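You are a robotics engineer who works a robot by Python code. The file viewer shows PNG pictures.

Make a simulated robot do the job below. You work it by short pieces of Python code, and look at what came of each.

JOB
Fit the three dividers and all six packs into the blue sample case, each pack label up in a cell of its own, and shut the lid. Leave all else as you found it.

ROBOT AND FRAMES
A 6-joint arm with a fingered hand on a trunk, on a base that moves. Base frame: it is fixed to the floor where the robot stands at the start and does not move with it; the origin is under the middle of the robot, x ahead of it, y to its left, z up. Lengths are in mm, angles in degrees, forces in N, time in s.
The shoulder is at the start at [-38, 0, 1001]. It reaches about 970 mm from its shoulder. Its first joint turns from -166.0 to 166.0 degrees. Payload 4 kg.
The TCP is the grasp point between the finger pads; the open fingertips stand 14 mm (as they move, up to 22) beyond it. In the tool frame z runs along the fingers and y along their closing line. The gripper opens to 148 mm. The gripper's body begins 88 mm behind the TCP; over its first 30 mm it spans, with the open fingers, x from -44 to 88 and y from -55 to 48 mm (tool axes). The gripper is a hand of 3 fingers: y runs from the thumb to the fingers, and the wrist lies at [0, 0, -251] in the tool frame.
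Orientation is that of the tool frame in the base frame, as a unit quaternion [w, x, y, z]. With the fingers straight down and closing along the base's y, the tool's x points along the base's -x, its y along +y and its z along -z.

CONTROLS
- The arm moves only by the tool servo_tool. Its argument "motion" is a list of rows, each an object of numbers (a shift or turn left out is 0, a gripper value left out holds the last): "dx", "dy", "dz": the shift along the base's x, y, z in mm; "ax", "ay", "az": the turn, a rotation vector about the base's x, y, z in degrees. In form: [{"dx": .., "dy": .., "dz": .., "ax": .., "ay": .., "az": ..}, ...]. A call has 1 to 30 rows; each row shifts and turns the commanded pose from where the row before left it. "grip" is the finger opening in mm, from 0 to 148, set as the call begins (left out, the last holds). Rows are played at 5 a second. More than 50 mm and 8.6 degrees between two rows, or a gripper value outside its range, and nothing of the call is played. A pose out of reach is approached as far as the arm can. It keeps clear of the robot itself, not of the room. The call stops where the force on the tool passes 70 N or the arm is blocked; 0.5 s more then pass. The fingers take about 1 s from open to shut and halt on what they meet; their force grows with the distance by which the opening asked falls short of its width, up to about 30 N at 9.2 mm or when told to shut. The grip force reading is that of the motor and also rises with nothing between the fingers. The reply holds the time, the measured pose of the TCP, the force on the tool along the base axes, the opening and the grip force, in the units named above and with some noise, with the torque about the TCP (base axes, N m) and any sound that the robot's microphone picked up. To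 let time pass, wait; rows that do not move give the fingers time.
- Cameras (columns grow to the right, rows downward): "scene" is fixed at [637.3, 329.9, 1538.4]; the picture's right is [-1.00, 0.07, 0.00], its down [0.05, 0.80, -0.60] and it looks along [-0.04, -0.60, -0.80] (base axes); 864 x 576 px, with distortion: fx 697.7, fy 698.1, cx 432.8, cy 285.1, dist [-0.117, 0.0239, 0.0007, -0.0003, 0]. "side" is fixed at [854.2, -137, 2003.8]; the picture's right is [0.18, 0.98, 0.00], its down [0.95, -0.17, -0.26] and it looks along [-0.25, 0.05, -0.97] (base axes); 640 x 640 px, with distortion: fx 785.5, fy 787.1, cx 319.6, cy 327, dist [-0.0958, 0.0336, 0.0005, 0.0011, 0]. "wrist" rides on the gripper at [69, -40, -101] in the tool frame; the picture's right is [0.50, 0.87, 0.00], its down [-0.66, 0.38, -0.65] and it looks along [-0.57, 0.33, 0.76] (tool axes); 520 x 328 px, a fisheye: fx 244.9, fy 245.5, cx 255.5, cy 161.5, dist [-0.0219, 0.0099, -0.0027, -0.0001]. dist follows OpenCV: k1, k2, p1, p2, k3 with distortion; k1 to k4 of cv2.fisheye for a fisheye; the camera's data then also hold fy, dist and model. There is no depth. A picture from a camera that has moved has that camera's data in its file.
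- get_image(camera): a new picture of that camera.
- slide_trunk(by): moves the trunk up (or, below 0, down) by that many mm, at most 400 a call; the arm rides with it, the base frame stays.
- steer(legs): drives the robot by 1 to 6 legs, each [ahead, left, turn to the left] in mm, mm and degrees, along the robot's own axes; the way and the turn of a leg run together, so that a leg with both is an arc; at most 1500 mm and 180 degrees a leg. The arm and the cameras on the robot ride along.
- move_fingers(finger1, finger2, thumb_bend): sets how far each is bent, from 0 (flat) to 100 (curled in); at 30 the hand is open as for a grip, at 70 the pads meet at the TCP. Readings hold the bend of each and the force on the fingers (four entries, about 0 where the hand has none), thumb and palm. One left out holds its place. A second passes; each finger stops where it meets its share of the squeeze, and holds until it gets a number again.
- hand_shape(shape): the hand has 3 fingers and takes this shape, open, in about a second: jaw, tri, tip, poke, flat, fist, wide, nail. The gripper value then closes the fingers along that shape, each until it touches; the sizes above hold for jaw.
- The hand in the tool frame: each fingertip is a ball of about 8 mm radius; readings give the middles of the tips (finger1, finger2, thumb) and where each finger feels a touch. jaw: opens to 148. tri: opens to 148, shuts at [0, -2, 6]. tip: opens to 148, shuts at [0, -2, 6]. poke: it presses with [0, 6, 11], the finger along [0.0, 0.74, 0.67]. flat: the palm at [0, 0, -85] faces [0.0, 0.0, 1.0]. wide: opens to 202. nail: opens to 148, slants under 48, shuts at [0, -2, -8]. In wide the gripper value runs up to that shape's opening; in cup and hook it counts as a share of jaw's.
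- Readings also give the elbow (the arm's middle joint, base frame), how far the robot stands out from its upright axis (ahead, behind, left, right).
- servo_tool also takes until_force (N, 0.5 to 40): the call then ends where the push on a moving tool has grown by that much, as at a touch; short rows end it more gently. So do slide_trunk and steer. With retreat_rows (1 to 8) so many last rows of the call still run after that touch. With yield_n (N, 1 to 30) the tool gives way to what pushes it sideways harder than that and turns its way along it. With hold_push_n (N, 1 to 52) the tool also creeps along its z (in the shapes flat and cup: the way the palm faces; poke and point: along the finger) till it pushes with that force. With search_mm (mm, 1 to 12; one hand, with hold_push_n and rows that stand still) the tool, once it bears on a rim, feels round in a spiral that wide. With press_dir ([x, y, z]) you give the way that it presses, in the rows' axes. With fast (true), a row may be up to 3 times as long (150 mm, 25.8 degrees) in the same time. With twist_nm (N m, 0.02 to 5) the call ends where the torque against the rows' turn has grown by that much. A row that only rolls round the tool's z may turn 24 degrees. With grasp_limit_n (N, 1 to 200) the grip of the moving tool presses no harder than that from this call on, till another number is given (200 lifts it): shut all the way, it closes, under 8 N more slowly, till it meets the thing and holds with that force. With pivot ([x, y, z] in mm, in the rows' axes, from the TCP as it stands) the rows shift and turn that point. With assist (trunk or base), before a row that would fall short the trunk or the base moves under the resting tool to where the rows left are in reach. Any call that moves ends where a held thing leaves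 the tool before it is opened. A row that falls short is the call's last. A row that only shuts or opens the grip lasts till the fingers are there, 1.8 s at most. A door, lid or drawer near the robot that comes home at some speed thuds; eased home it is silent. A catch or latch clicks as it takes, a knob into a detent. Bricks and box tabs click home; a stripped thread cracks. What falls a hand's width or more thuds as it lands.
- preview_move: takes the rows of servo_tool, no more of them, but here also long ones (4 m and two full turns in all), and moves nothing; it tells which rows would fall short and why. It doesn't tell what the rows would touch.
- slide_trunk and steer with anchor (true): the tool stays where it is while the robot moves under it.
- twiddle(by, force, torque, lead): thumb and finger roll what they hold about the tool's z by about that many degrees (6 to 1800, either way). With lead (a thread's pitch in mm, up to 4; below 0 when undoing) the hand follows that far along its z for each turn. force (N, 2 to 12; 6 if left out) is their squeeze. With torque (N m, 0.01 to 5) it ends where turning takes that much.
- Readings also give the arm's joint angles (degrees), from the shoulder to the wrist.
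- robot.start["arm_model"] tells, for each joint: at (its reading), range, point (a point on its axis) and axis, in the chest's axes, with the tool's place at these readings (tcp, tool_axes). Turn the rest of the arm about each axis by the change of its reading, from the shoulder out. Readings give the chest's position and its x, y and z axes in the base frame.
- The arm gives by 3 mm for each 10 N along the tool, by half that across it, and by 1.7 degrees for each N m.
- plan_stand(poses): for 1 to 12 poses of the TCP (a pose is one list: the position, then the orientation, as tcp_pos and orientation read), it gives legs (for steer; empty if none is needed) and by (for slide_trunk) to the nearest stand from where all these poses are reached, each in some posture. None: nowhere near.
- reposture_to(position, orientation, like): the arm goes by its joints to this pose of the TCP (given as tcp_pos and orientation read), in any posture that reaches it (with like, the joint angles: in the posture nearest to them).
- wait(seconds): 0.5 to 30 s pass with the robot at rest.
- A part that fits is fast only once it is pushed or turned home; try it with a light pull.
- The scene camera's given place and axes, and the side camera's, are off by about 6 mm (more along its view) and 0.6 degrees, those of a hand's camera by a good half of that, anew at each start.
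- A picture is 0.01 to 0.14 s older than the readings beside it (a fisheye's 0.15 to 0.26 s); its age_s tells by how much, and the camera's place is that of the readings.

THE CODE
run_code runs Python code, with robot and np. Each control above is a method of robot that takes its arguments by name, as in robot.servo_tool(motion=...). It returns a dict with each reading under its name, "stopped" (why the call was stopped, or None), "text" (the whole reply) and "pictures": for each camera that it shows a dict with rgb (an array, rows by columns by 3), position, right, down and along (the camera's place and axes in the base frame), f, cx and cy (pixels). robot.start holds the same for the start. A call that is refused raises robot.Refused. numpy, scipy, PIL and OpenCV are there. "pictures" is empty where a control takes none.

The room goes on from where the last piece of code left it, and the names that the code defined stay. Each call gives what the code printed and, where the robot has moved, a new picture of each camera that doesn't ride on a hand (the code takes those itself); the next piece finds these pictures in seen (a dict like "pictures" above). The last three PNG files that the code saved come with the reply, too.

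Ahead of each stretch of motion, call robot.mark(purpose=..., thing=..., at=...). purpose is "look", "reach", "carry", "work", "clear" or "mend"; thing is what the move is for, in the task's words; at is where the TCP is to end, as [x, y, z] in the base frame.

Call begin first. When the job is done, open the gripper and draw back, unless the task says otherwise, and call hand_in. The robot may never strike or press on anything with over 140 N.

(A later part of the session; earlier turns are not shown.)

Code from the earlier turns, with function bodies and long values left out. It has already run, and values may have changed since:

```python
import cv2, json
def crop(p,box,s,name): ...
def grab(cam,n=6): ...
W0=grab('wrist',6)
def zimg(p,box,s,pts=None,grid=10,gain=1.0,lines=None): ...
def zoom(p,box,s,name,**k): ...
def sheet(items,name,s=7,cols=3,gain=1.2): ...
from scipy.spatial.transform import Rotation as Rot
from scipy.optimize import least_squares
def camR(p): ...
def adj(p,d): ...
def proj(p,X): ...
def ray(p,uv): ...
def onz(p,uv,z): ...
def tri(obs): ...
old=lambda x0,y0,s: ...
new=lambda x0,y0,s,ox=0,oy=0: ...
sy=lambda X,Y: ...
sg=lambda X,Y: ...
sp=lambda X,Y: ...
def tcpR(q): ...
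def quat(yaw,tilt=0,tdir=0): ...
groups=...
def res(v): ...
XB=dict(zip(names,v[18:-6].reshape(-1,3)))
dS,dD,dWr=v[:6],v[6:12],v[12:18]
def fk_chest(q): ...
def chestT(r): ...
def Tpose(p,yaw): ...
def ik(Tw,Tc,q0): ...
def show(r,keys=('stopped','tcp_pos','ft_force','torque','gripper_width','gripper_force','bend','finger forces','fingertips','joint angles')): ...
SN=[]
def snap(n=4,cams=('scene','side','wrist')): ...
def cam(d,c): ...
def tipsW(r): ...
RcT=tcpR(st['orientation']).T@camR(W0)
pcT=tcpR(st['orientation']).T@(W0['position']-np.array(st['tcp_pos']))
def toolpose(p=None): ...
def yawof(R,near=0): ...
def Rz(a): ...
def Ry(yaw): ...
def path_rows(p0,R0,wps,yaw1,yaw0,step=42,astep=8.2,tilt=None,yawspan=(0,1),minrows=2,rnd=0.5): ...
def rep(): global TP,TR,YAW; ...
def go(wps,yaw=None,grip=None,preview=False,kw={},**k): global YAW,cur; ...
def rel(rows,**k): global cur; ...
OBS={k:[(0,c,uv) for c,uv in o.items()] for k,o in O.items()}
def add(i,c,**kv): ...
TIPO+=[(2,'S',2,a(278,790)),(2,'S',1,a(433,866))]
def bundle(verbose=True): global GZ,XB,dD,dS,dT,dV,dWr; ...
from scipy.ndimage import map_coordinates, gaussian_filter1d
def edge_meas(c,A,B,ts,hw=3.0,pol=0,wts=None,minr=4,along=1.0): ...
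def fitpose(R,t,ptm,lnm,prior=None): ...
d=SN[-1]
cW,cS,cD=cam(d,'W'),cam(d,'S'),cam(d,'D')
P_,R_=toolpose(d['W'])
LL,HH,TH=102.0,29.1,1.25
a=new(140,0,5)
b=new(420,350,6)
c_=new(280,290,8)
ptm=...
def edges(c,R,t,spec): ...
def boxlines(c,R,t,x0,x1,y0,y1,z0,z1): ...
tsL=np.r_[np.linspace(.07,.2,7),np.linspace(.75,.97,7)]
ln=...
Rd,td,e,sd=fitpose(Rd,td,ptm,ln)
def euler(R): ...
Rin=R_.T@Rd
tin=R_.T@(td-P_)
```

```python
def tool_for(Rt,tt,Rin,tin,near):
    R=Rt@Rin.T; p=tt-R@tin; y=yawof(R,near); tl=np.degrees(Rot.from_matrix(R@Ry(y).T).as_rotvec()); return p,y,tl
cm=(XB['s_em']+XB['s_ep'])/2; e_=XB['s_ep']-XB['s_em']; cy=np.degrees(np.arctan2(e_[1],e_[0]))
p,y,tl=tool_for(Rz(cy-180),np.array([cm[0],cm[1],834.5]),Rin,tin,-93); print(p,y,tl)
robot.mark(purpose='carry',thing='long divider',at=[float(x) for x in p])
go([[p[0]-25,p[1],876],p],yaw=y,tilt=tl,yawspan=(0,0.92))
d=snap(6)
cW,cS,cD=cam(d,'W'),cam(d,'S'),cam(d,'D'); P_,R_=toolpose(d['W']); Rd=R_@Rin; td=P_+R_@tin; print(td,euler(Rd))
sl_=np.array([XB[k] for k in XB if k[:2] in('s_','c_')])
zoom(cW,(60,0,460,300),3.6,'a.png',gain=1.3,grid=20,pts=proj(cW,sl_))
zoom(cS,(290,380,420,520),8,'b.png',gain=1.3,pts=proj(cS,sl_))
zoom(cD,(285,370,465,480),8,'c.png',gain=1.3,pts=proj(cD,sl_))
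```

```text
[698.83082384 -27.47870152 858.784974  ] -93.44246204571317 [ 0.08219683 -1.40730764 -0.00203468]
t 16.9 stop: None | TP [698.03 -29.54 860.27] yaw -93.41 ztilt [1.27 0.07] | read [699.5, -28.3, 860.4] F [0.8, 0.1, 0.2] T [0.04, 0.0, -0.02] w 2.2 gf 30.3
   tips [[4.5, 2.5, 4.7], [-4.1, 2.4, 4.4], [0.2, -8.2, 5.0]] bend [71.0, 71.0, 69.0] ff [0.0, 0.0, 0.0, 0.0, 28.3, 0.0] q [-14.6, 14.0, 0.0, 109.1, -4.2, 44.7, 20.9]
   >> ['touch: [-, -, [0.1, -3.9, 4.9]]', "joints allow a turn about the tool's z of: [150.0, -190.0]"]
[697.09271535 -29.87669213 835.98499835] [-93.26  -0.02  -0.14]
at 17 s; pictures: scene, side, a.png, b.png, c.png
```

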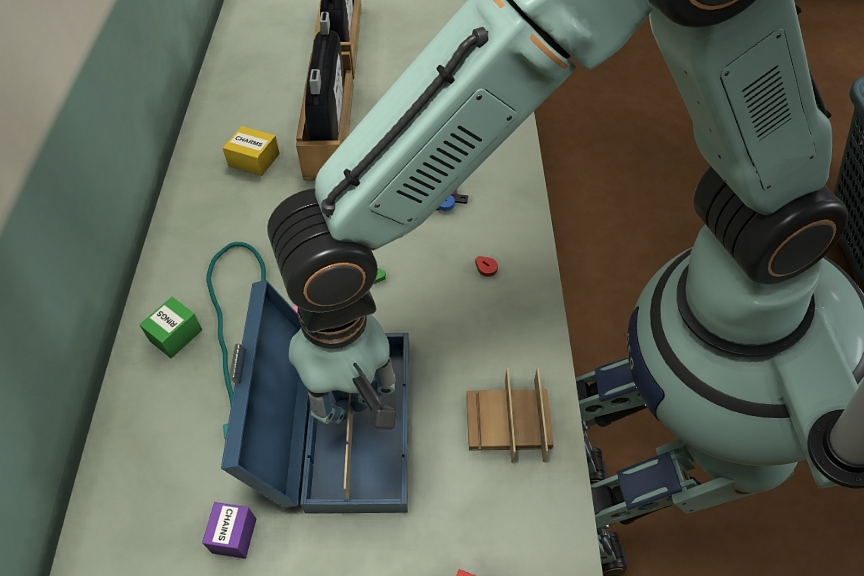

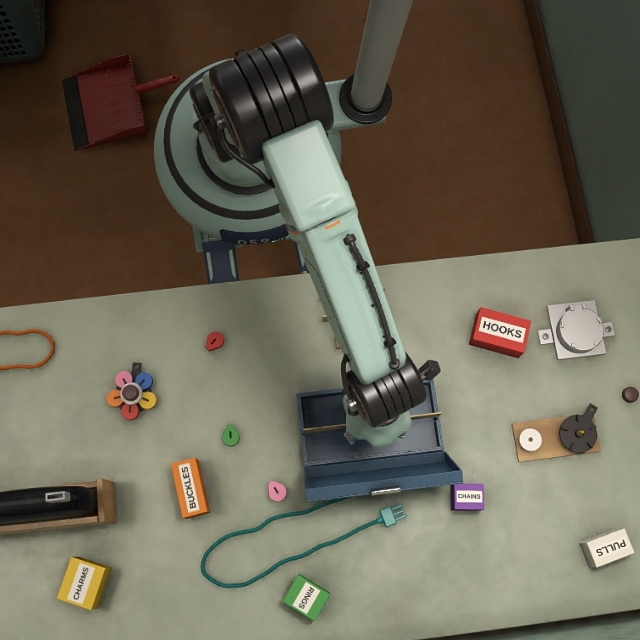

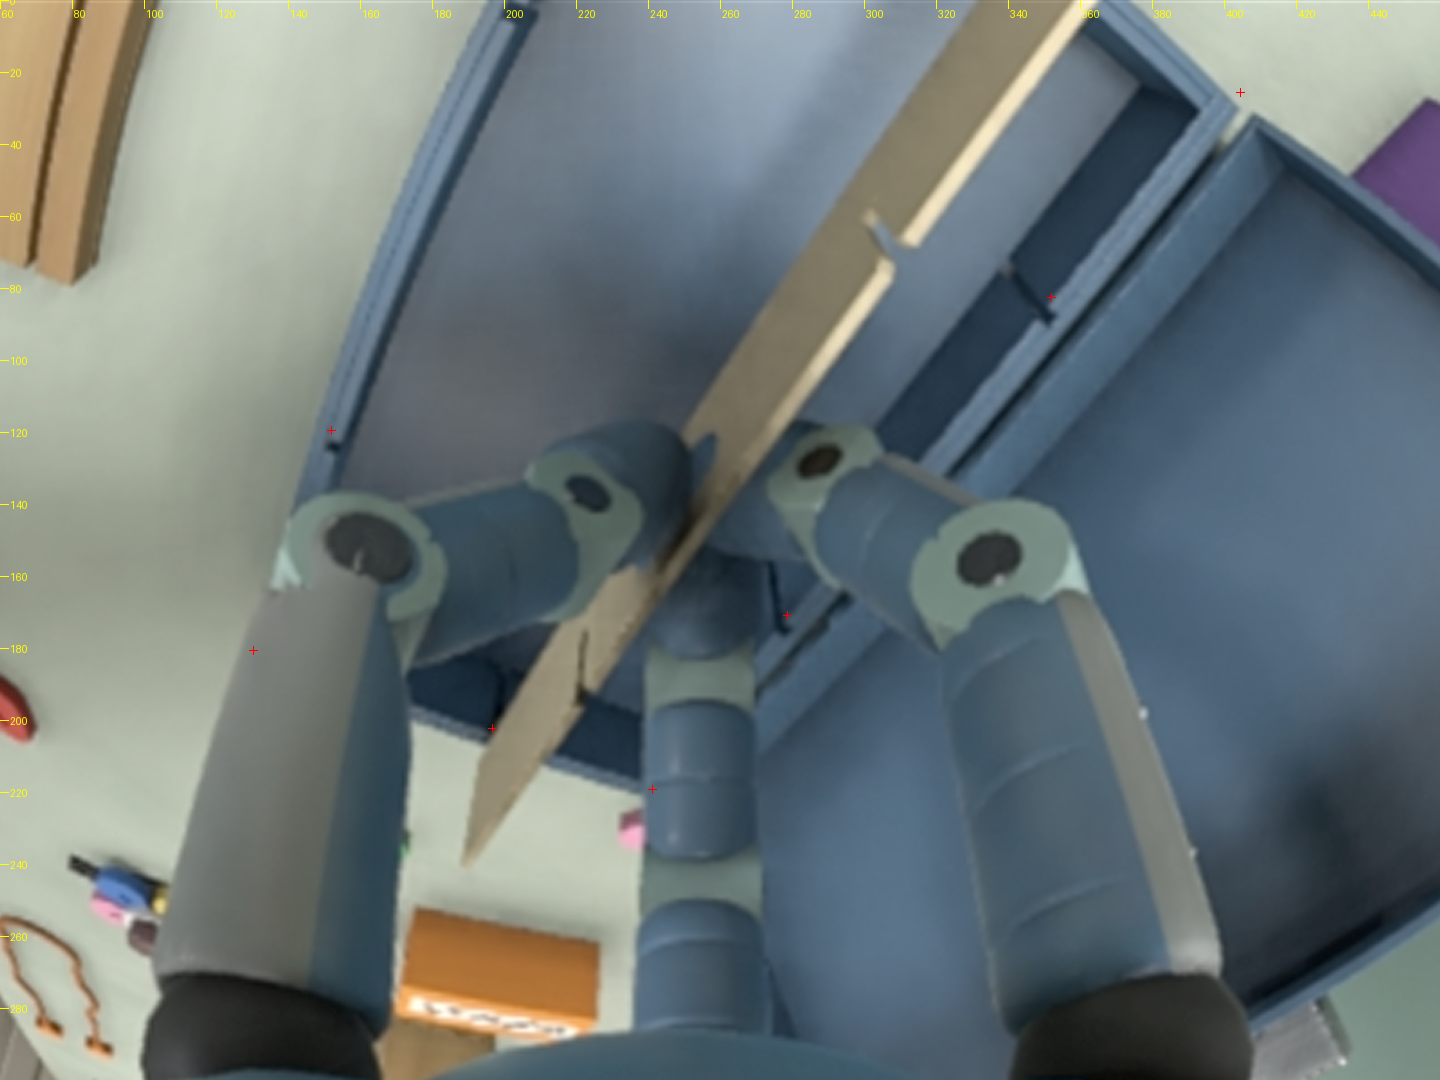

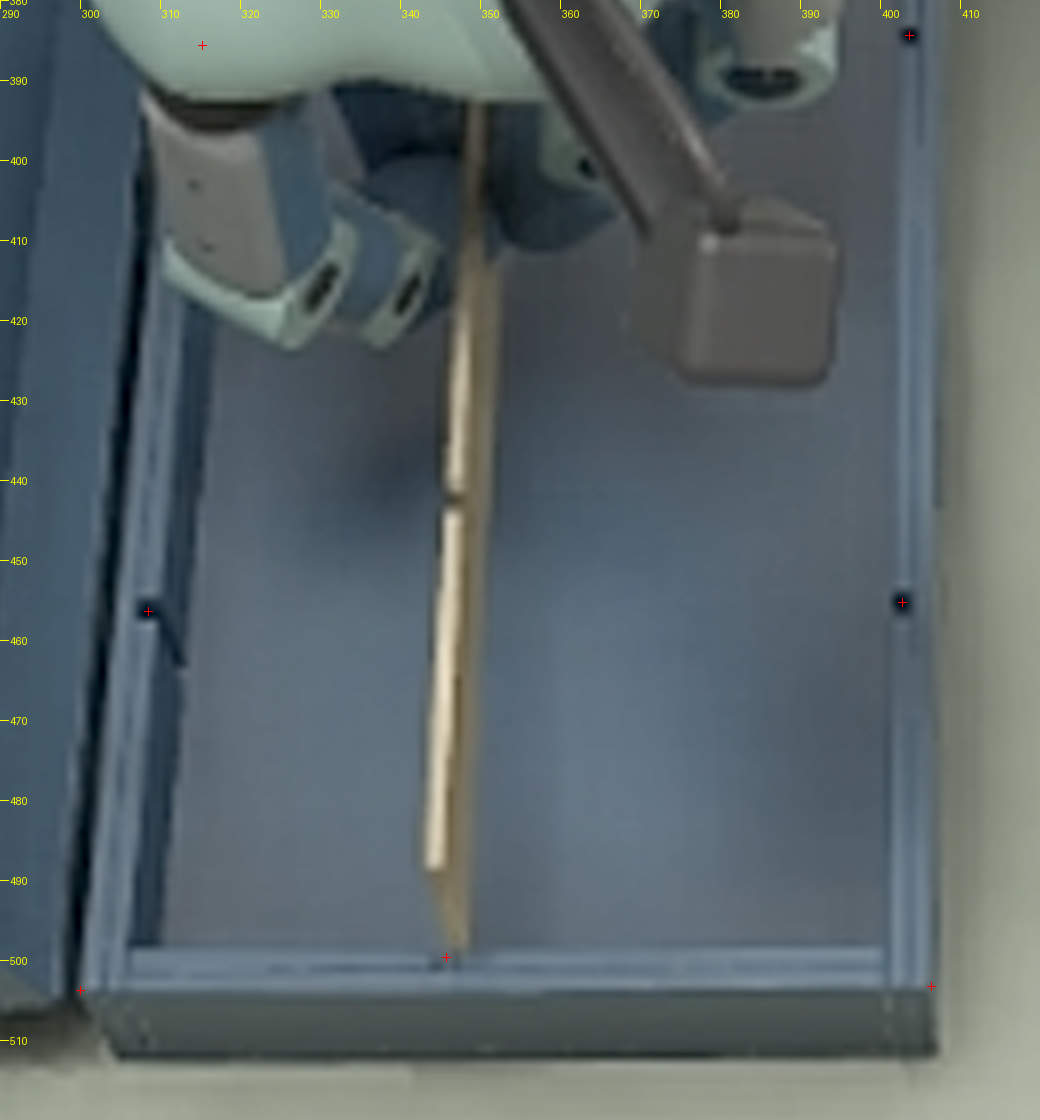

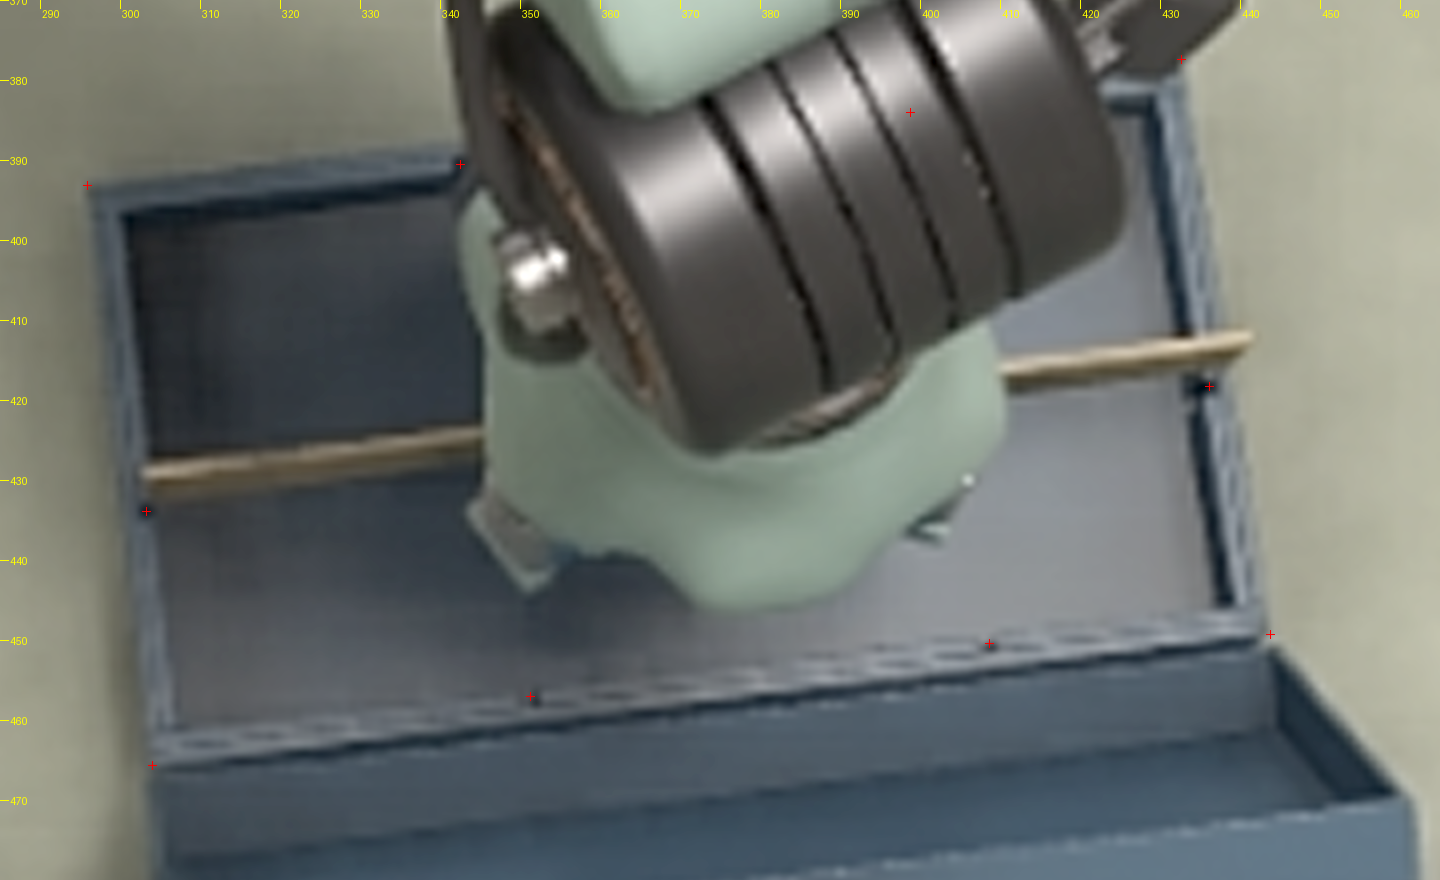

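```python
zoom(cW,(270,0,420,190),7,'a.png',gain=1.5)
zoom(cW,(130,0,280,250),5.5,'b.png',gain=1.6)
```

```text
at 17 s; pictures: a.png, b.png
```

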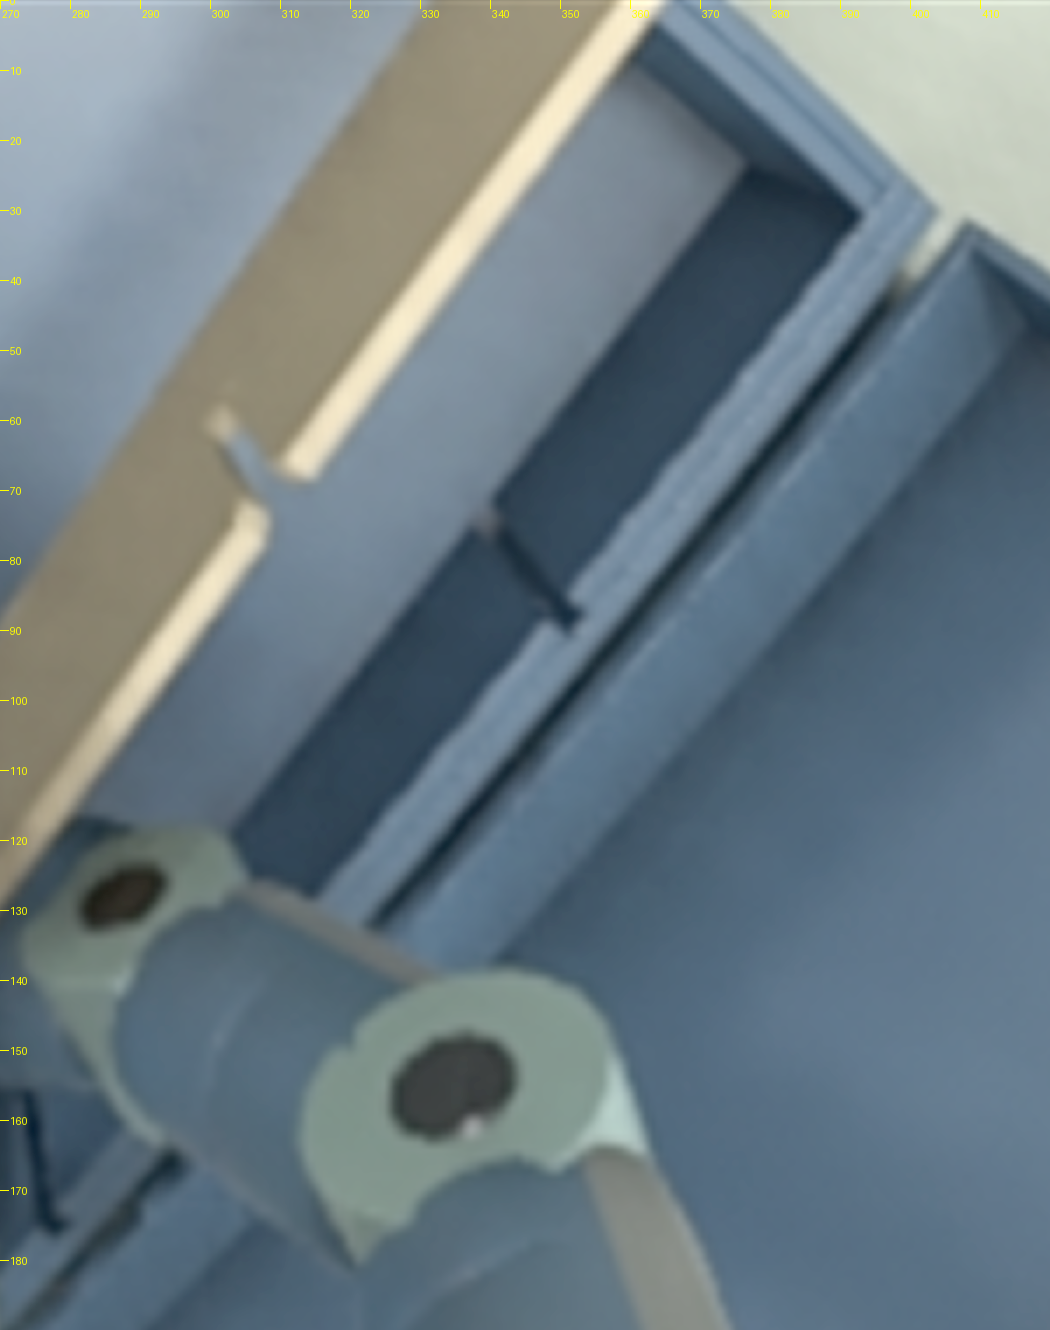

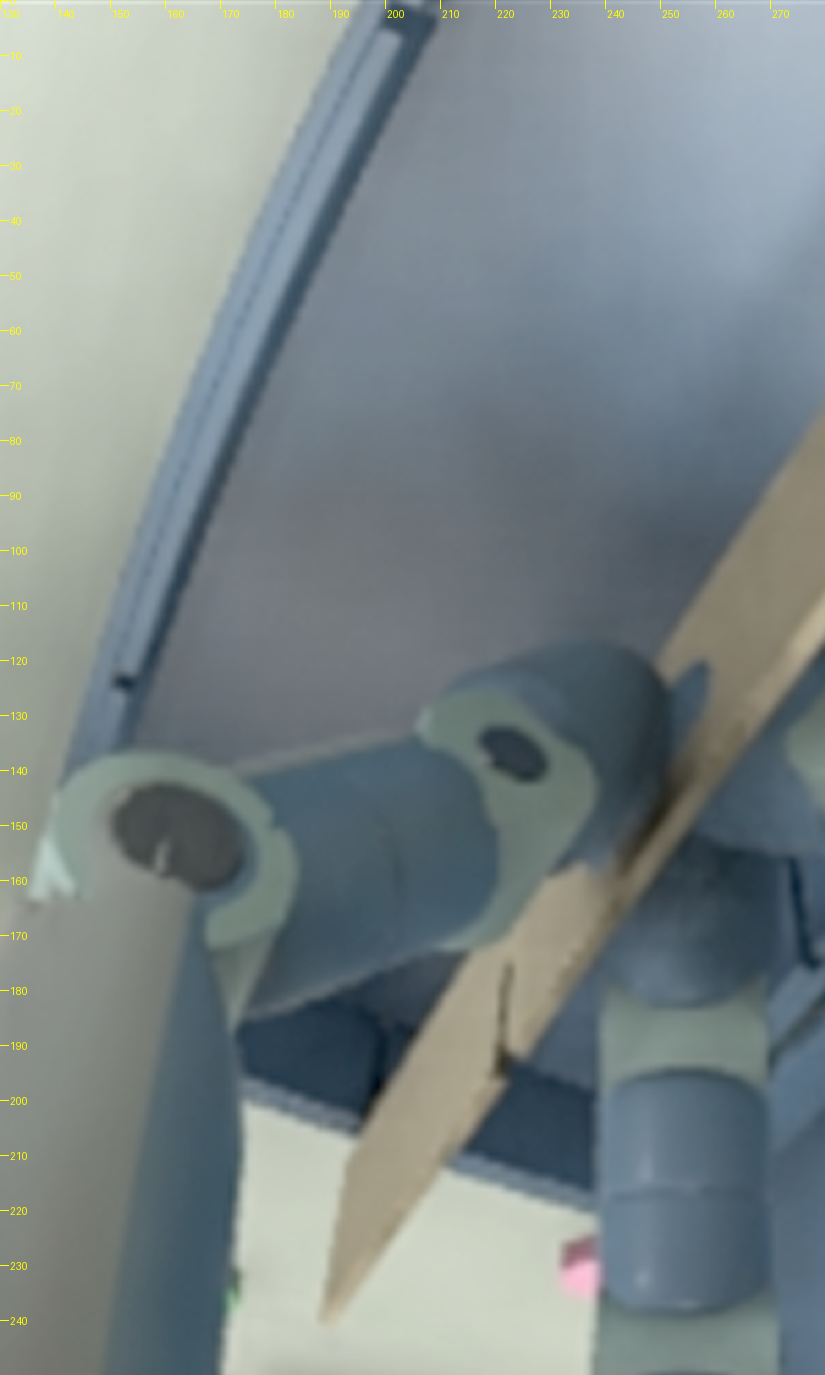

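```python
def camtool():
    c=dict(W0); c['position']=pcT.copy(); c['right'],c['down'],c['along']=RcT.T; return adj(c,dWr)
ct=camtool()
def joint(uv,f):
    u=np.array({0:[.866,.5,0],1:[-.866,.5,0],2:[0,-1,0]}[f]); n=np.array([-u[1],u[0],0]); n*=np.sign(n@ct['position'])
    dr_=ray(ct,uv); s=(9.5-n@ct['position'])/(n@dr_); X=ct['position']+s*dr_; return np.array([X@u,X[2]]).round(1)
for nm,pp in {'open':[((411.7,141),0),((398.2,87.6),0),((96,142),2),((106.7,90.3),2)],'27':[((363,145.7),0),((314.3,115.6),0),((135.8,144.4),2),((198,125.7),2)],'shut':[((334.6,155),0),((287.4,128),0),((162,152),2),((223,137),2)]}.items():
    print(nm,[joint(*q) for q in pp])
print('base',joint((378,280),0),joint((132,280),2))
```

```text
Traceback (most recent call last):
  File "code24", line 9, in <module>
    print(nm,[joint(*q) for q in pp])
              ~~~~~^^^^
  File "code24", line 6, in joint
    u=np.array({0:[.866,.5,0],1:[-.866,.5,0],2:[0,-1,0]}[f]); n=np.array([-u[1],u[0],0]); n*=np.sign(n@ct['position'])
                                                                                          ^^^^^^^^^^^^^^^^^^^^^^^^^^^^
numpy._core._exceptions._UFuncOutputCastingError: Cannot cast ufunc 'multiply' output from dtype('float64') to dtype('int64') with casting rule 'same_kind'
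at 17 s; pictures: none, as the robot has not moved
```

```python
FU=np.array([[.866,.5,0],[-.866,.5,0],[0,-1.,0]])
def joint(uv,f):
    u=FU[f]; n=np.array([-u[1],u[0],0.]); n*=np.sign(n@ct['position'])
    dr_=ray(ct,uv); s=(9.5-n@ct['position'])/(n@dr_); X=ct['position']+s*dr_; return np.array([X@u,X[2]]).round(1)
for nm,pp in {'open':[((411.7,141),0),((398.2,87.6),0),((96,142),2),((106.7,90.3),2)],'27':[((363,145.7),0),((314.3,115.6),0),((135.8,144.4),2),((198,125.7),2)],'shut':[((334.6,155),0),((287.4,128),0),((162,152),2),((223,137),2)]}.items():
    print(nm,[joint(*q) for q in pp])
print('base',joint((378,280),0),joint((132,280),2))
```

```text
open [array([ 66.3, -48.8]), array([ 77.5, -18.1]), array([ 64.8, -46.9]), array([ 76.6, -17.1])]
27 [array([ 50.4, -41.4]), array([ 38. , -11.6]), array([ 51.7, -40.3]), array([ 32.1, -14.6])]
shut [array([ 39.8, -40. ]), array([ 24.6, -11.6]), array([ 41.8, -38.7]), array([ 19.8, -14.9])]
base [ 40.6 -86.4] [ 38.2 -85.5]
at 17 s; pictures: none, as the robot has not moved
```

```python
def finger_pts(tips):
    out=[]
    for f,t in enumerate(np.array(tips)):
        r_=np.hypot(t[0],t[1]); u=FU[f]; Z=np.array([0,0,1.])
        J=[u*39-86*Z,u*np.interp(r_,[7,21.4,50,82],[41,51,61,65.5])+Z*np.interp(r_,[7,82],[-39,-48]),u*np.interp(r_,[7,21.4,50,82],[22,35,57,77])+Z*np.interp(r_,[7,50,82],[-13,-12,-17.5]),t]
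        for k in range(3): out+=list(np.linspace(J[k],J[k+1],10))
    return np.array(out)
def handmask(tips,extra=None):
    ct=camtool(); m=np.zeros((328,520),np.uint8); Q=finger_pts(tips); uv=proj(ct,Q); dist=np.linalg.norm(Q-ct['position'],axis=1)
    for q,s in zip(uv,dist): cv2.circle(m,(int(q[0]),int(q[1])),int(245*12.5/s+3),255,-1)
    m[280:]=255; yy,xx=np.mgrid[:328,:520]; m[np.hypot(xx-255.5,yy-161.5)>258]=255
    if extra is not None:
        for Q in extra:
            m2=np.zeros_like(m); cv2.fillPoly(m2,[np.round(cv2.convexHull(proj(ct,Q).astype(np.float32))[:,0]).astype(np.int32)],255); m|=cv2.dilate(m2,np.ones((9,9)))
    return m
def boxpts(R,t,x0,x1,y0,y1,z0,z1,n=12):
    return np.array([t+R@np.array([x,y,z]) for x in np.linspace(x0,x1,n) for y in np.linspace(y0,y1,3) for z in(z0,z1)])
CP=dict(x=690.1,y=-27.3,z=827.3,yaw=-3.3,ox=55.0,oy=105.05,ix=48.8,iy=98.8,df=23.5,dt=27.2,sx=7.9,s1=-34.0,s2=52.3,sd=1.6)
def caseRT(p=None):
    p=p or CP; return Rz(p['yaw']),np.array([p['x'],p['y'],p['z']])
def case_edges(p):
    E={}
    for nm,hx,hy,z in(('o',p['ox'],p['oy'],0),('i',p['ix'],p['iy'],0),('f',p['ix'],p['iy'],-p['df']),('b',p['ox'],p['oy'],-p['dt'])):
        E[nm+'n']=((-hx,-hy,z),(-hx,hy,z));E[nm+'h']=((hx,-hy,z),(hx,hy,z));E[nm+'m']=((-hx,-hy,z),(hx,-hy,z));E[nm+'p']=((-hx,hy,z),(hx,hy,z))
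    return {k:np.array(v,float) for k,v in E.items()}
def case_pts(p):
    a,b=p['ix']+p['sd'],p['iy']+p['sd']
    return {k:np.array(v,float) for k,v in dict(s_em=(p['sx'],-b,0),s_ep=(p['sx'],b,0),s_n1=(-a,p['s1'],0),s_n2=(-a,p['s2'],0),s_h1=(a,p['s1'],0),s_h2=(a,p['s2'],0),
      c_nm=(-p['ox'],-p['oy'],0),c_np=(-p['ox'],p['oy'],0),c_hm=(p['ox'],-p['oy'],0),c_hp=(p['ox'],p['oy'],0),i_hp=(p['ix'],p['iy'],0),f_hp=(p['ix'],p['iy'],-p['df']),cb_np=(-p['ox'],p['oy'],-p['dt'])).items()}
def case_meas(c,mask=None,hw=2.0,use=None,RT=None):
    R,t=RT or caseRT(); cc=R.T@(c['position']-t); out=[]; p=CP
    inside={'n':cc[0]+p['ix'],'h':p['ix']-cc[0],'m':cc[1]+p['iy'],'p':p['iy']-cc[1]}
    for k,(A,B) in case_edges(p).items():
        if use is not None and k not in use: continue
        ins=inside[k[1]]; dist=np.linalg.norm(cc); wallpx=abs(ins)/cc[2]*p['df']*c['f']/dist
        if k in('oh','bh'): continue
        if k[0] in'if' and not(ins>0 and wallpx>2.2): continue
        if k[0]=='b' and not(ins<-7 and wallpx>4): continue
        n=22 if k[1] in'nh' else 12
        for tt in np.linspace(.07,.93,n):
            X=A+(B-A)*tt
            if k[1] in'nh' and min(abs(X[1]-p['s1']),abs(X[1]-p['s2']))<5 and k[0] in'if': continue
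            if k[1] in'mp' and abs(X[0]-p['sx'])<5 and k[0] in'if': continue
            if k[0]=='f':
                Y=X+(cc-X)*p['df']/(cc[2]+p['df'])
                if abs(Y[0])>p['ix']-.5 or abs(Y[1])>p['iy']-.5: continue
            uv=proj(c,t+R@X)[0]
            if not(3<uv[0]<c['rgb'].shape[1]-4 and 3<uv[1]<c['rgb'].shape[0]-4): continue
            if mask is not None and mask[int(uv[1]),int(uv[0])]: continue
            h=min(hw,max(1.0,wallpx*.45)) if k[0] in'ifb' else hw
            for q in edge_meas(c,t+R@A,t+R@B,[tt],hw=h,minr=5): out.append((k,q))
    return out
a=new(270,0,7); b=new(130,0,5.5); iL=len(SN)-1
add(iL,'W',s_h2=a(565,614),c_hp=a(940,211),i_hp=a(864,214),f_hp=a(747,163),s_h1=a(54,1225),s_n1=b(124,680),s_n2=b(398,15))
def wcam(i): return adj(SN[i]['W'],dWr+dV.get(i,np.zeros(6)))
# first place this view from the picked points
def pnp(i,meas=None,sig=(1.5,1.5,1.5,.2,.2,.2),pts=True,RT=None):
    R,t=RT or caseRT(); cp=case_pts(CP); E=case_edges(CP)
    pm=[(t+R@cp[k],uv) for k in cp for j,c,uv in OBS.get(k,[]) if j==i and c=='W'] if pts else []
    c0=adj(SN[i]['W'],dWr); meas=meas or []
    rc=np.array([camR(c0).T@ray(c0,uv) for _,uv in meas]).reshape(-1,3); A=np.array([t+R@E[k][0] for k,_ in meas]).reshape(-1,3); B=np.array([t+R@E[k][1] for k,_ in meas]).reshape(-1,3)
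    def f(v):
        c=adj(SN[i]['W'],dWr+v); r=[v/np.array(sig)]
        for X,uv in pm: r.append((proj(c,X)[0]-uv)/.6)
        n=np.cross(A-c['position'],B-c['position']); r.append((n*(rc@camR(c).T)).sum(1)/np.linalg.norm(n,axis=1)*c['f']/.5)
        return np.concatenate(r)
    s=least_squares(f,dV.get(i,np.zeros(6)),loss='soft_l1'); dV[i]=s.x; return s
s=pnp(iL); print(s.x.round(2),s.fun.round(1))
MASK={iL:handmask(SN[iL]['r']['fingertips'],[boxpts(Rin,tin,-LL,LL,-TH,TH,0,HH)]),2:handmask(SN[2]['r']['fingertips']),0:handmask(SN[0]['r']['fingertips']),1:handmask(SN[1]['r']['fingertips']),
      5:handmask(SN[5]['r']['fingertips']),3:handmask(SN[3]['r']['fingertips'])}
EM={}
for i in(0,1,2,iL): EM[(i,'W')]=case_meas(wcam(i),MASK[i])
EM[(0,'S')]=case_meas(cam(SN[0],'S'),hw=1.5); EM[(0,'D')]=case_meas(cam(SN[0],'D'),hw=1.5)
print({k:len(v) for k,v in EM.items()})
def caselines(c,RT=None):
    R,t=RT or caseRT(); return [proj(c,t+np.linspace(A,B,25)@R.T) for k,(A,B) in case_edges(CP).items() if k[0]!='b']
c=wcam(iL); im=c['rgb'].copy(); im[MASK[iL]>0]//=2
zoom(im,(110,0,430,250),4.5,'a.png',gain=1.4,pts=[q for _,q in EM[(iL,'W')]],lines=caselines(c))
```

```text
[ 0.54 -3.07 -0.41  0.01 -0.04 -0.12] [ 0.4 -2.  -0.3  0.1 -0.2 -0.6 -0.6  0.5  0.8 -0.2  0.1 -0.   0.7 -0.2  0.5 -0.3 -0.8  0.5 -1.4 -0.4]
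{(0, 'W'): 91, (1, 'W'): 53, (2, 'W'): 73, (6, 'W'): 60, (0, 'S'): 118, (0, 'D'): 105}
at 17 s; pictures: a.png
```

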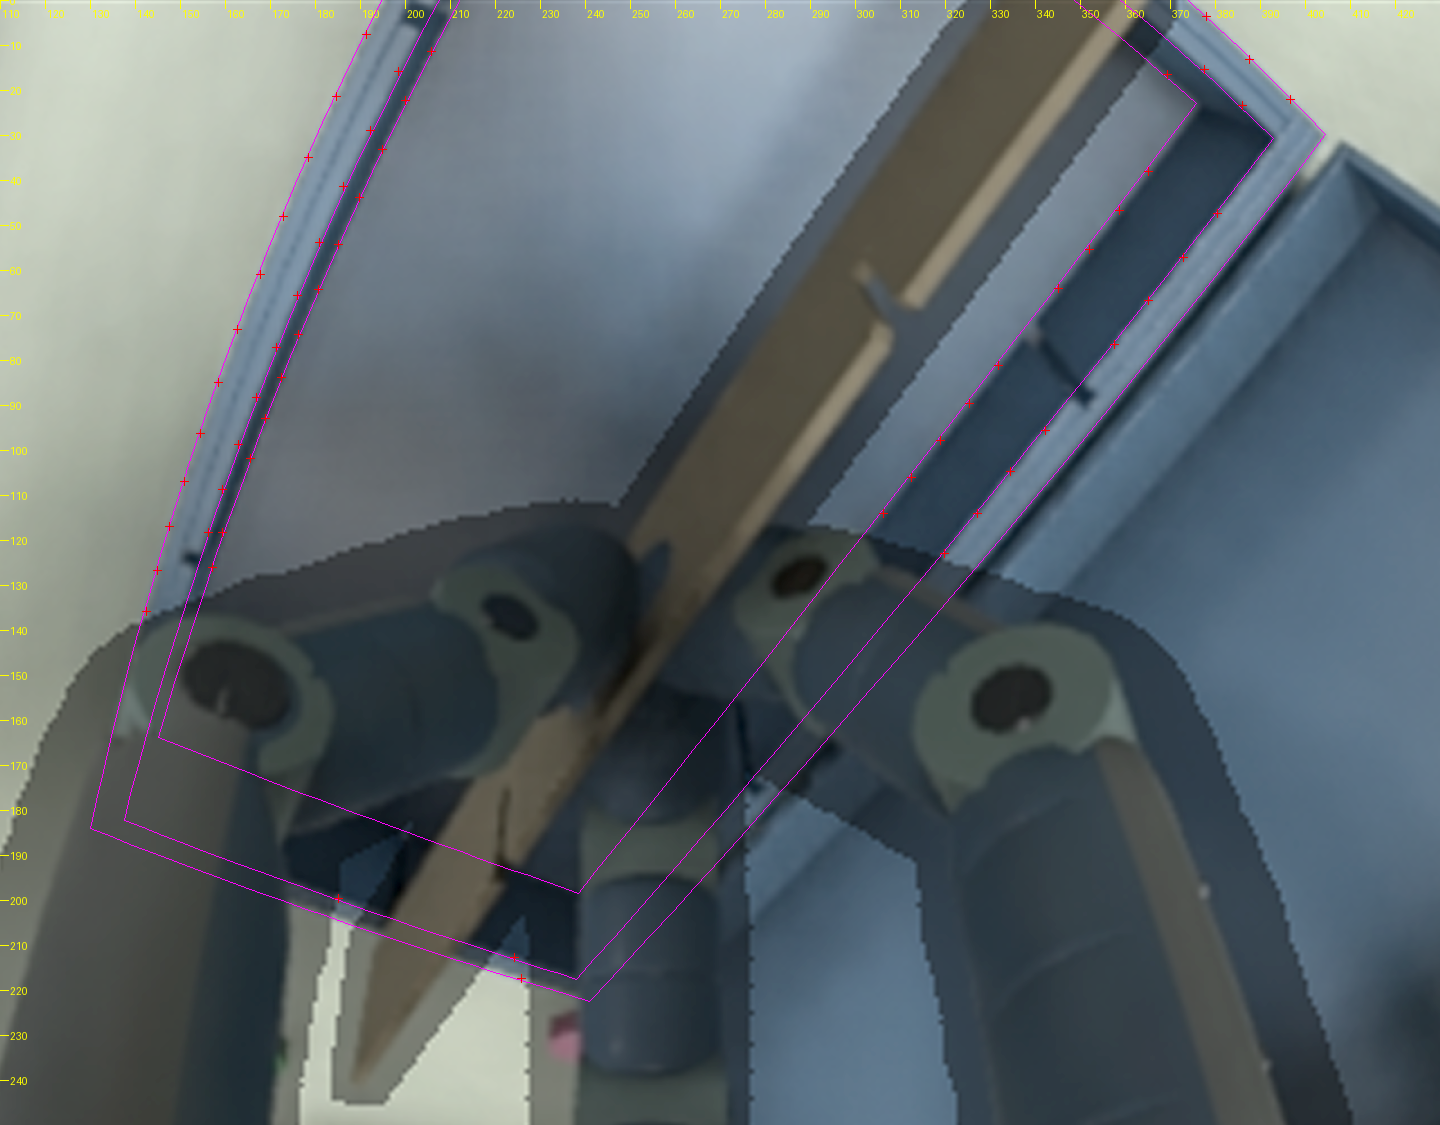

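```python
def bundle2():
    global dS,dD,dWr
    keys=list(CP); cpn=set(case_pts(CP))
    nm=[k for k in OBS if len(OBS[k])>=2 and k not in cpn]
    views=sorted({(i,c) for k in OBS for i,c,_ in OBS[k]}|set(EM)); wv=[i for i,c in views if c=='W']
    per={vw:([k for k in nm+list(cpn) for i,c,_ in OBS.get(k,[]) if (i,c)==vw],np.array([uv for k in nm+list(cpn) for i,c,uv in OBS.get(k,[]) if (i,c)==vw])) for vw in views}
    rc={vw:np.array([camR(SN[vw[0]][vw[1]]).T@ray(SN[vw[0]][vw[1]],uv) for _,uv in m]) for vw,m in EM.items()}
    tp={i:toolpose(SN[i]['W']) for i,_,_,_ in TIPO}
    gi=[[k for k in g if k in nm] for g in groups[1:]]; n=len(nm); nw=len(wv); nk=len(keys)
    def f(v,ret=False):
        dd={'S':v[:6],'D':v[6:12],'W':v[12:18]}; p=dict(zip(keys,v[18:18+nk])); o=18+nk
        X=dict(zip(nm,v[o:o+3*n].reshape(-1,3))); dv=v[o+3*n:o+3*n+6*nw].reshape(-1,6); gz=v[o+3*n+6*nw:]
        R,t=caseRT(p); X.update({k:t+R@q for k,q in case_pts(p).items()}); E={k:t+e@R.T for k,e in case_edges(p).items()}
        r=[];out={}
        cams={(i,c):adj(SN[i][c],dd[c]+(dv[wv.index(i)] if c=='W' else 0)) for i,c in views}
        for vw,(ix,uv) in per.items():
            if len(ix): e=proj(cams[vw],[X[k] for k in ix])-uv; out[vw]=e; r.append(e.ravel()/(0.45 if vw[1]=='W' else 0.3))
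        for vw,m in EM.items():
            c=cams[vw]; AB=np.array([E[k] for k,_ in m]); nn=np.cross(AB[:,0]-c['position'],AB[:,1]-c['position'])
            e=(nn*(rc[vw]@np.stack([c['right'],c['down'],c['along']]))).sum(1)/np.linalg.norm(nn,axis=1)*c['f']; out[vw+('e',)]=e; r.append(e/.6)
        for i,c,j,uv in TIPO:
            if c=='W': continue
            P_,R_=tp[i]; e=proj(adj(SN[i][c],dd[c]),P_+R_@np.array(SN[i]['r']['fingertips'][j]))[0]-uv; r.append(e/1.8)
        for g,z in zip(gi,gz): r.append((np.array([X[k][2] for k in g])-z)/0.4)
        r+=[[(gz[-1]-p['z']+p['dt'])/.2],v[0:6]/[4,4,8,.4,.4,.4],v[6:12]/[4,4,8,.4,.4,.4],v[12:18]/[2.5,2.5,4,.25,.25,.25],(dv/[1,1,1,.08,.08,.08]).ravel()]
        return out if ret else np.concatenate(r)
    v0=np.r_[dS,dD,dWr,[CP[k] for k in keys],np.array([XB[k] for k in nm]).ravel(),np.array([dV.get(i,np.zeros(6)) for i in wv]).ravel(),[np.mean([XB[k][2] for k in g]) for g in gi]]
    s=least_squares(f,v0,loss='soft_l1',max_nfev=25); v=s.x; o=18+nk
    dS,dD,dWr=v[:6],v[6:12],v[12:18]; CP.update(dict(zip(keys,v[18:o]))); XB.update(dict(zip(nm,v[o:o+3*n].reshape(-1,3)))); dV.update(dict(zip(wv,v[o+3*n:o+3*n+6*nw].reshape(-1,6))))
    R,t=caseRT(); XB.update({k:t+R@q for k,q in case_pts(CP).items()})
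    print(v[:18].reshape(3,6).round(2),v[o+3*n+6*nw:].round(1)); print({k:round(float(x),2) for k,x in CP.items()}); print({k:x.round(2).tolist() for k,x in dV.items()})
    for k,e in f(v,True).items():
        if len(k)==2: print(k,'rms',np.sqrt((e**2).mean()).round(2),[(j,q.round(1).tolist()) for j,q in zip(per[k][0],e) if abs(q).max()>0.9])
        else:
            ks=np.array([a for a,_ in EM[k[:2]]]); print(k,{str(a):round(float(np.median(e[ks==a])),2) for a in dict.fromkeys(ks)})
bundle2()
Rc,tc=caseRT()
for k in('L_m','L_p','L_n1','L_n2','A_m','A_p','B_m','B_p','Lb_p','Ab_p','Bb_p'): print(k,XB[k].round(2))
print('len',np.linalg.norm(XB['L_p']-XB['L_m']),np.linalg.norm(XB['A_p']-XB['A_m']),np.linalg.norm(XB['B_p']-XB['B_m']),np.linalg.norm(XB['L_n1']-XB['L_m']),np.linalg.norm(XB['L_n2']-XB['L_m']))
```

```text
[[ 8.81  1.93  8.68 -0.2  -0.1   0.41]
 [ 0.55 -2.02  4.16  0.38  0.08 -0.22]
 [ 1.45 -0.78 -2.73 -0.29  0.04  0.32]] [831.1 801.9 808.8 835.2 798.9]
{'x': 690.64, 'y': -28.99, 'z': 826.53, 'yaw': -3.39, 'ox': 54.94, 'oy': 105.06, 'ix': 49.21, 'iy': 99.3, 'df': 23.01, 'dt': 27.75, 'sx': 7.83, 's1': -34.19, 's2': 52.14, 'sd': 1.41}
{0: [-0.41, 0.57, -0.44, -0.13, -0.02, 0.01], 1: [0.46, 0.95, -0.2, 0.0, 0.04, -0.04], 2: [0.02, -0.89, -0.05, 0.09, -0.0, 0.41], 6: [0.14, -0.83, 0.59, -0.01, -0.0, -0.04]}
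(0, 'D') rms 0.28 [('s_h1', [-1.3, 0.2]), ('f_hp', [0.2, 1.7])]
(0, 'S') rms 0.18 []
(0, 'W') rms 0.36 []
(1, 'W') rms 0.35 [('o2', [-0.9, 0.9])]
(2, 'W') rms 0.37 [('f_hp', [-0.1, -1.1])]
(6, 'W') rms 0.16 []
(0, 'W', 'e') {'on': -0.06, 'om': 0.24, 'op': 0.62, 'ih': -0.25, 'ip': -1.27, 'fh': 0.11, 'fp': 0.04, 'bn': 0.13}
(1, 'W', 'e') {'om': 0.18, 'ih': 0.07, 'fh': 0.11, 'bm': 0.12}
(2, 'W', 'e') {'on': 0.2, 'op': -0.16, 'ih': -0.07, 'ip': -0.03, 'fh': -0.12, 'fp': -0.04, 'bn': -0.12}
(6, 'W', 'e') {'on': -0.12, 'om': -0.12, 'op': -0.05, 'in': 0.03, 'ih': 0.08, 'im': -0.22, 'ip': -0.09, 'fn': 0.13, 'fh': -0.09, 'fp': 0.12}
(0, 'S', 'e') {'on': 0.18, 'om': 0.04, 'op': 0.04, 'ih': 0.15, 'im': 0.09, 'fh': 0.0, 'fm': -0.1, 'bp': -0.13}
(0, 'D', 'e') {'on': -0.09, 'om': -0.01, 'op': 0.01, 'in': 0.01, 'ip': 0.01, 'fn': -0.04, 'fp': 0.0}
L_m [ 549.81 -122.79  831.24]
L_p [561.89  80.49 831.03]
L_n1 [552.59 -73.   830.85]
L_n2 [557.81  13.35 830.89]
A_m [517.99 -70.6  831.46]
A_p [523.94  32.84 831.24]
B_m [483.24 -68.57 831.24]
B_p [489.15  34.64 831.19]
Lb_p [562.52  80.74 802.17]
Ab_p [524.31  32.67 801.95]
Bb_p [489.51  34.48 801.58]
len 203.6305748521226 103.6143000947871 103.37823299180715 49.86283705484562 136.37572666270378
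at 17 s; pictures: none, as the robot has not moved
```

```python
d=SN[iL]; cW,cS,cD=wcam(iL),cam(d,'S'),cam(d,'D'); LL=101.6; HH=29.2
def truetool(i):
    c=wcam(i); ct=camtool(); R=camR(c)@camR(ct).T; return c['position']-R@ct['position'],R
P_,R_=truetool(iL); print('true tool',P_.round(2),yawof(R_,-93))
Rd=R_@Rin; td=P_+R_@tin
a=new(270,0,7); b=new(130,0,5.5); s_=new(290,380,8); c_=new(285,370,8)
ptm=[(cW,b(326,1326),(LL,0,HH),.7),(cW,b(346,1163),(LL,-TH,0),.7),(cW,a(277,492),(-51.9,0,HH),.7),(cW,b(507,1066),(34.5,0,HH),.8),
 (cS,s_(435,869),(-LL,0,HH),.35),(cS,s_(459,951),(-LL,0,0),.6),(cS,s_(454,500),(-51.9,0,HH),.35),
 (cD,c_(1255,336),(-LL,0,HH),.5),(cD,c_(142,470),(LL,0,HH),.5)]
def Lmeas(cW,cS,cD,Rd,td):
    tsL=np.r_[np.linspace(.07,.2,7),np.linspace(.3,.42,4),np.linspace(.75,.97,7)]
    ln=edges(cW,Rd,td,[((-LL,-TH,0),(LL,-TH,0),tsL,dict(hw=2)),((-LL,TH,HH),(LL,TH,HH),tsL,dict(hw=1.5)),((-LL,-TH,HH),(LL,-TH,HH),tsL[:10],dict(hw=1.5)),((LL,-TH,0),(LL,-TH,HH),np.linspace(.2,.8,5),dict(hw=2))])
    ts=np.r_[np.linspace(.03,.21,7),np.linspace(.28,.38,3)]
    ln+=[m[:4]+(.3,) for m in edges(cS,Rd,td,[((-LL,TH,HH),(LL,TH,HH),ts,dict(hw=1.5,wts=(.7,0,-.7))),((-LL,-TH,0),(LL,-TH,0),ts,dict(hw=1.5,wts=(.7,0,-.7),minr=2))])]
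    ts=np.r_[np.linspace(.06,.19,5),np.linspace(.73,.96,8)]
    ln+=[m[:4]+(.4,) for m in edges(cD,Rd,td,[((-LL,-TH,HH),(LL,-TH,HH),ts,dict(hw=1.5,wts=(.7,0,-.7))),((-LL,TH,0),(LL,TH,0),ts,dict(hw=1.5,wts=(.7,0,-.7),minr=2))])]
    return ln
Rd,td,e,sd=fitpose(Rd,td,ptm,[]); print(e.round(1))
for it in range(2):
    ln=Lmeas(cW,cS,cD,Rd,td); Rd,td,e,sd=fitpose(Rd,td,ptm,ln)
print(e.round(1),sd.round(2))
def incase(Rd,td,L):
    Rc,tc=caseRT()
    print('ends in case frame: bottom',[(Rc.T@(td+Rd@np.array([s*L,0,0])-tc)).round(2).tolist() for s in(-1,1)],'top',[(Rc.T@(td+Rd@np.array([s*L,0,HH])-tc)).round(2).tolist() for s in(-1,1)],euler(Rc.T@Rd))
incase(Rd,td,LL); print('slot x',CP['sx'])
Rin2=R_.T@Rd; tin2=R_.T@(td-P_); print(tin2.round(2),Rin2.round(3))
sheet([(cS,(325,420,375,510),[m[1] for m in ln if m[0] is cS],boxlines(cS,Rd,td,-LL,LL,-TH,TH,0,HH))],'a.png',s=13,cols=1)
sheet([(cD,(295,415,355,445),[m[1] for m in ln if m[0] is cD],boxlines(cD,Rd,td,-LL,LL,-TH,TH,0,HH)),(cD,(395,400,455,430),[m[1] for m in ln if m[0] is cD],boxlines(cD,Rd,td,-LL,LL,-TH,TH,0,HH))],'b.png',s=16,cols=1)
```

```text
true tool [698.06 -29.29 859.3 ] -93.3848601552952
[-0.1 -0.1 -0.2  0.4  0.  -0.  -0.  -0.4 -0.2  0.2 -0.1  0.2  0.1 -0.9 -0.4 -0.2  1.2  0.5]
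[-0.3 -1.  -0.3 -0.6  0.5  0.1 -0.2 -0.8 -0.7 -0.1 -0.4  0.3 -0.  -1.  -0.1 -0.2  1.3  0.3  0.2  0.2  0.2  0.1  0.1  0.4  0.   0.1  0.5  0.3  0.1  0.4  0.5
  0.2  0.4 -0.   1.8  0.7  0.9  0.9  1.1  1.1  0.8  0.8  0.6  0.4  0.4  0.5 -0.2  0.2  0.4  0.4  0.2  0.3 -0.  -0.7 -0.7 -0.8 -0.8 -0.8 -0.9 -0.8 -1.1 -1.
 -1.2 -0.3 -0.8 -0.6 -0.5 -0.5 -0.   0.3 -0.1 -0.  -0.2 -0.2  0.2 -0.1 -0.7 -0.6 -0.2 -0.  -0.8 -1.3 -0.1 -1.6 -1.7 -1.8 -0.7 -0.8  0.6  0.6  0.3  0.2  0.7
  0.6  0.   0.1 -0.1 -0.3 -0.1  0.2  0.3  3.2  2.9  2.8  2.5 -0.   0.   0.2 -0.6 -0.3 -0.4  1.3] [0.24 0.09 0.23 0.17 0.16 0.05]
ends in case frame: bottom [[5.0, 103.92, 10.91], [6.0, -99.27, 9.1]] top [[4.83, 103.66, 40.11], [5.83, -99.53, 38.3]] [-89.72   0.51   0.34]
slot x 7.834172317458976
[ 2.13 -2.42 22.71] [[-1.     0.005 -0.007]
 [ 0.005  1.     0.016]
 [ 0.007  0.016 -1.   ]]
at 17 s; pictures: a.png, b.png
```

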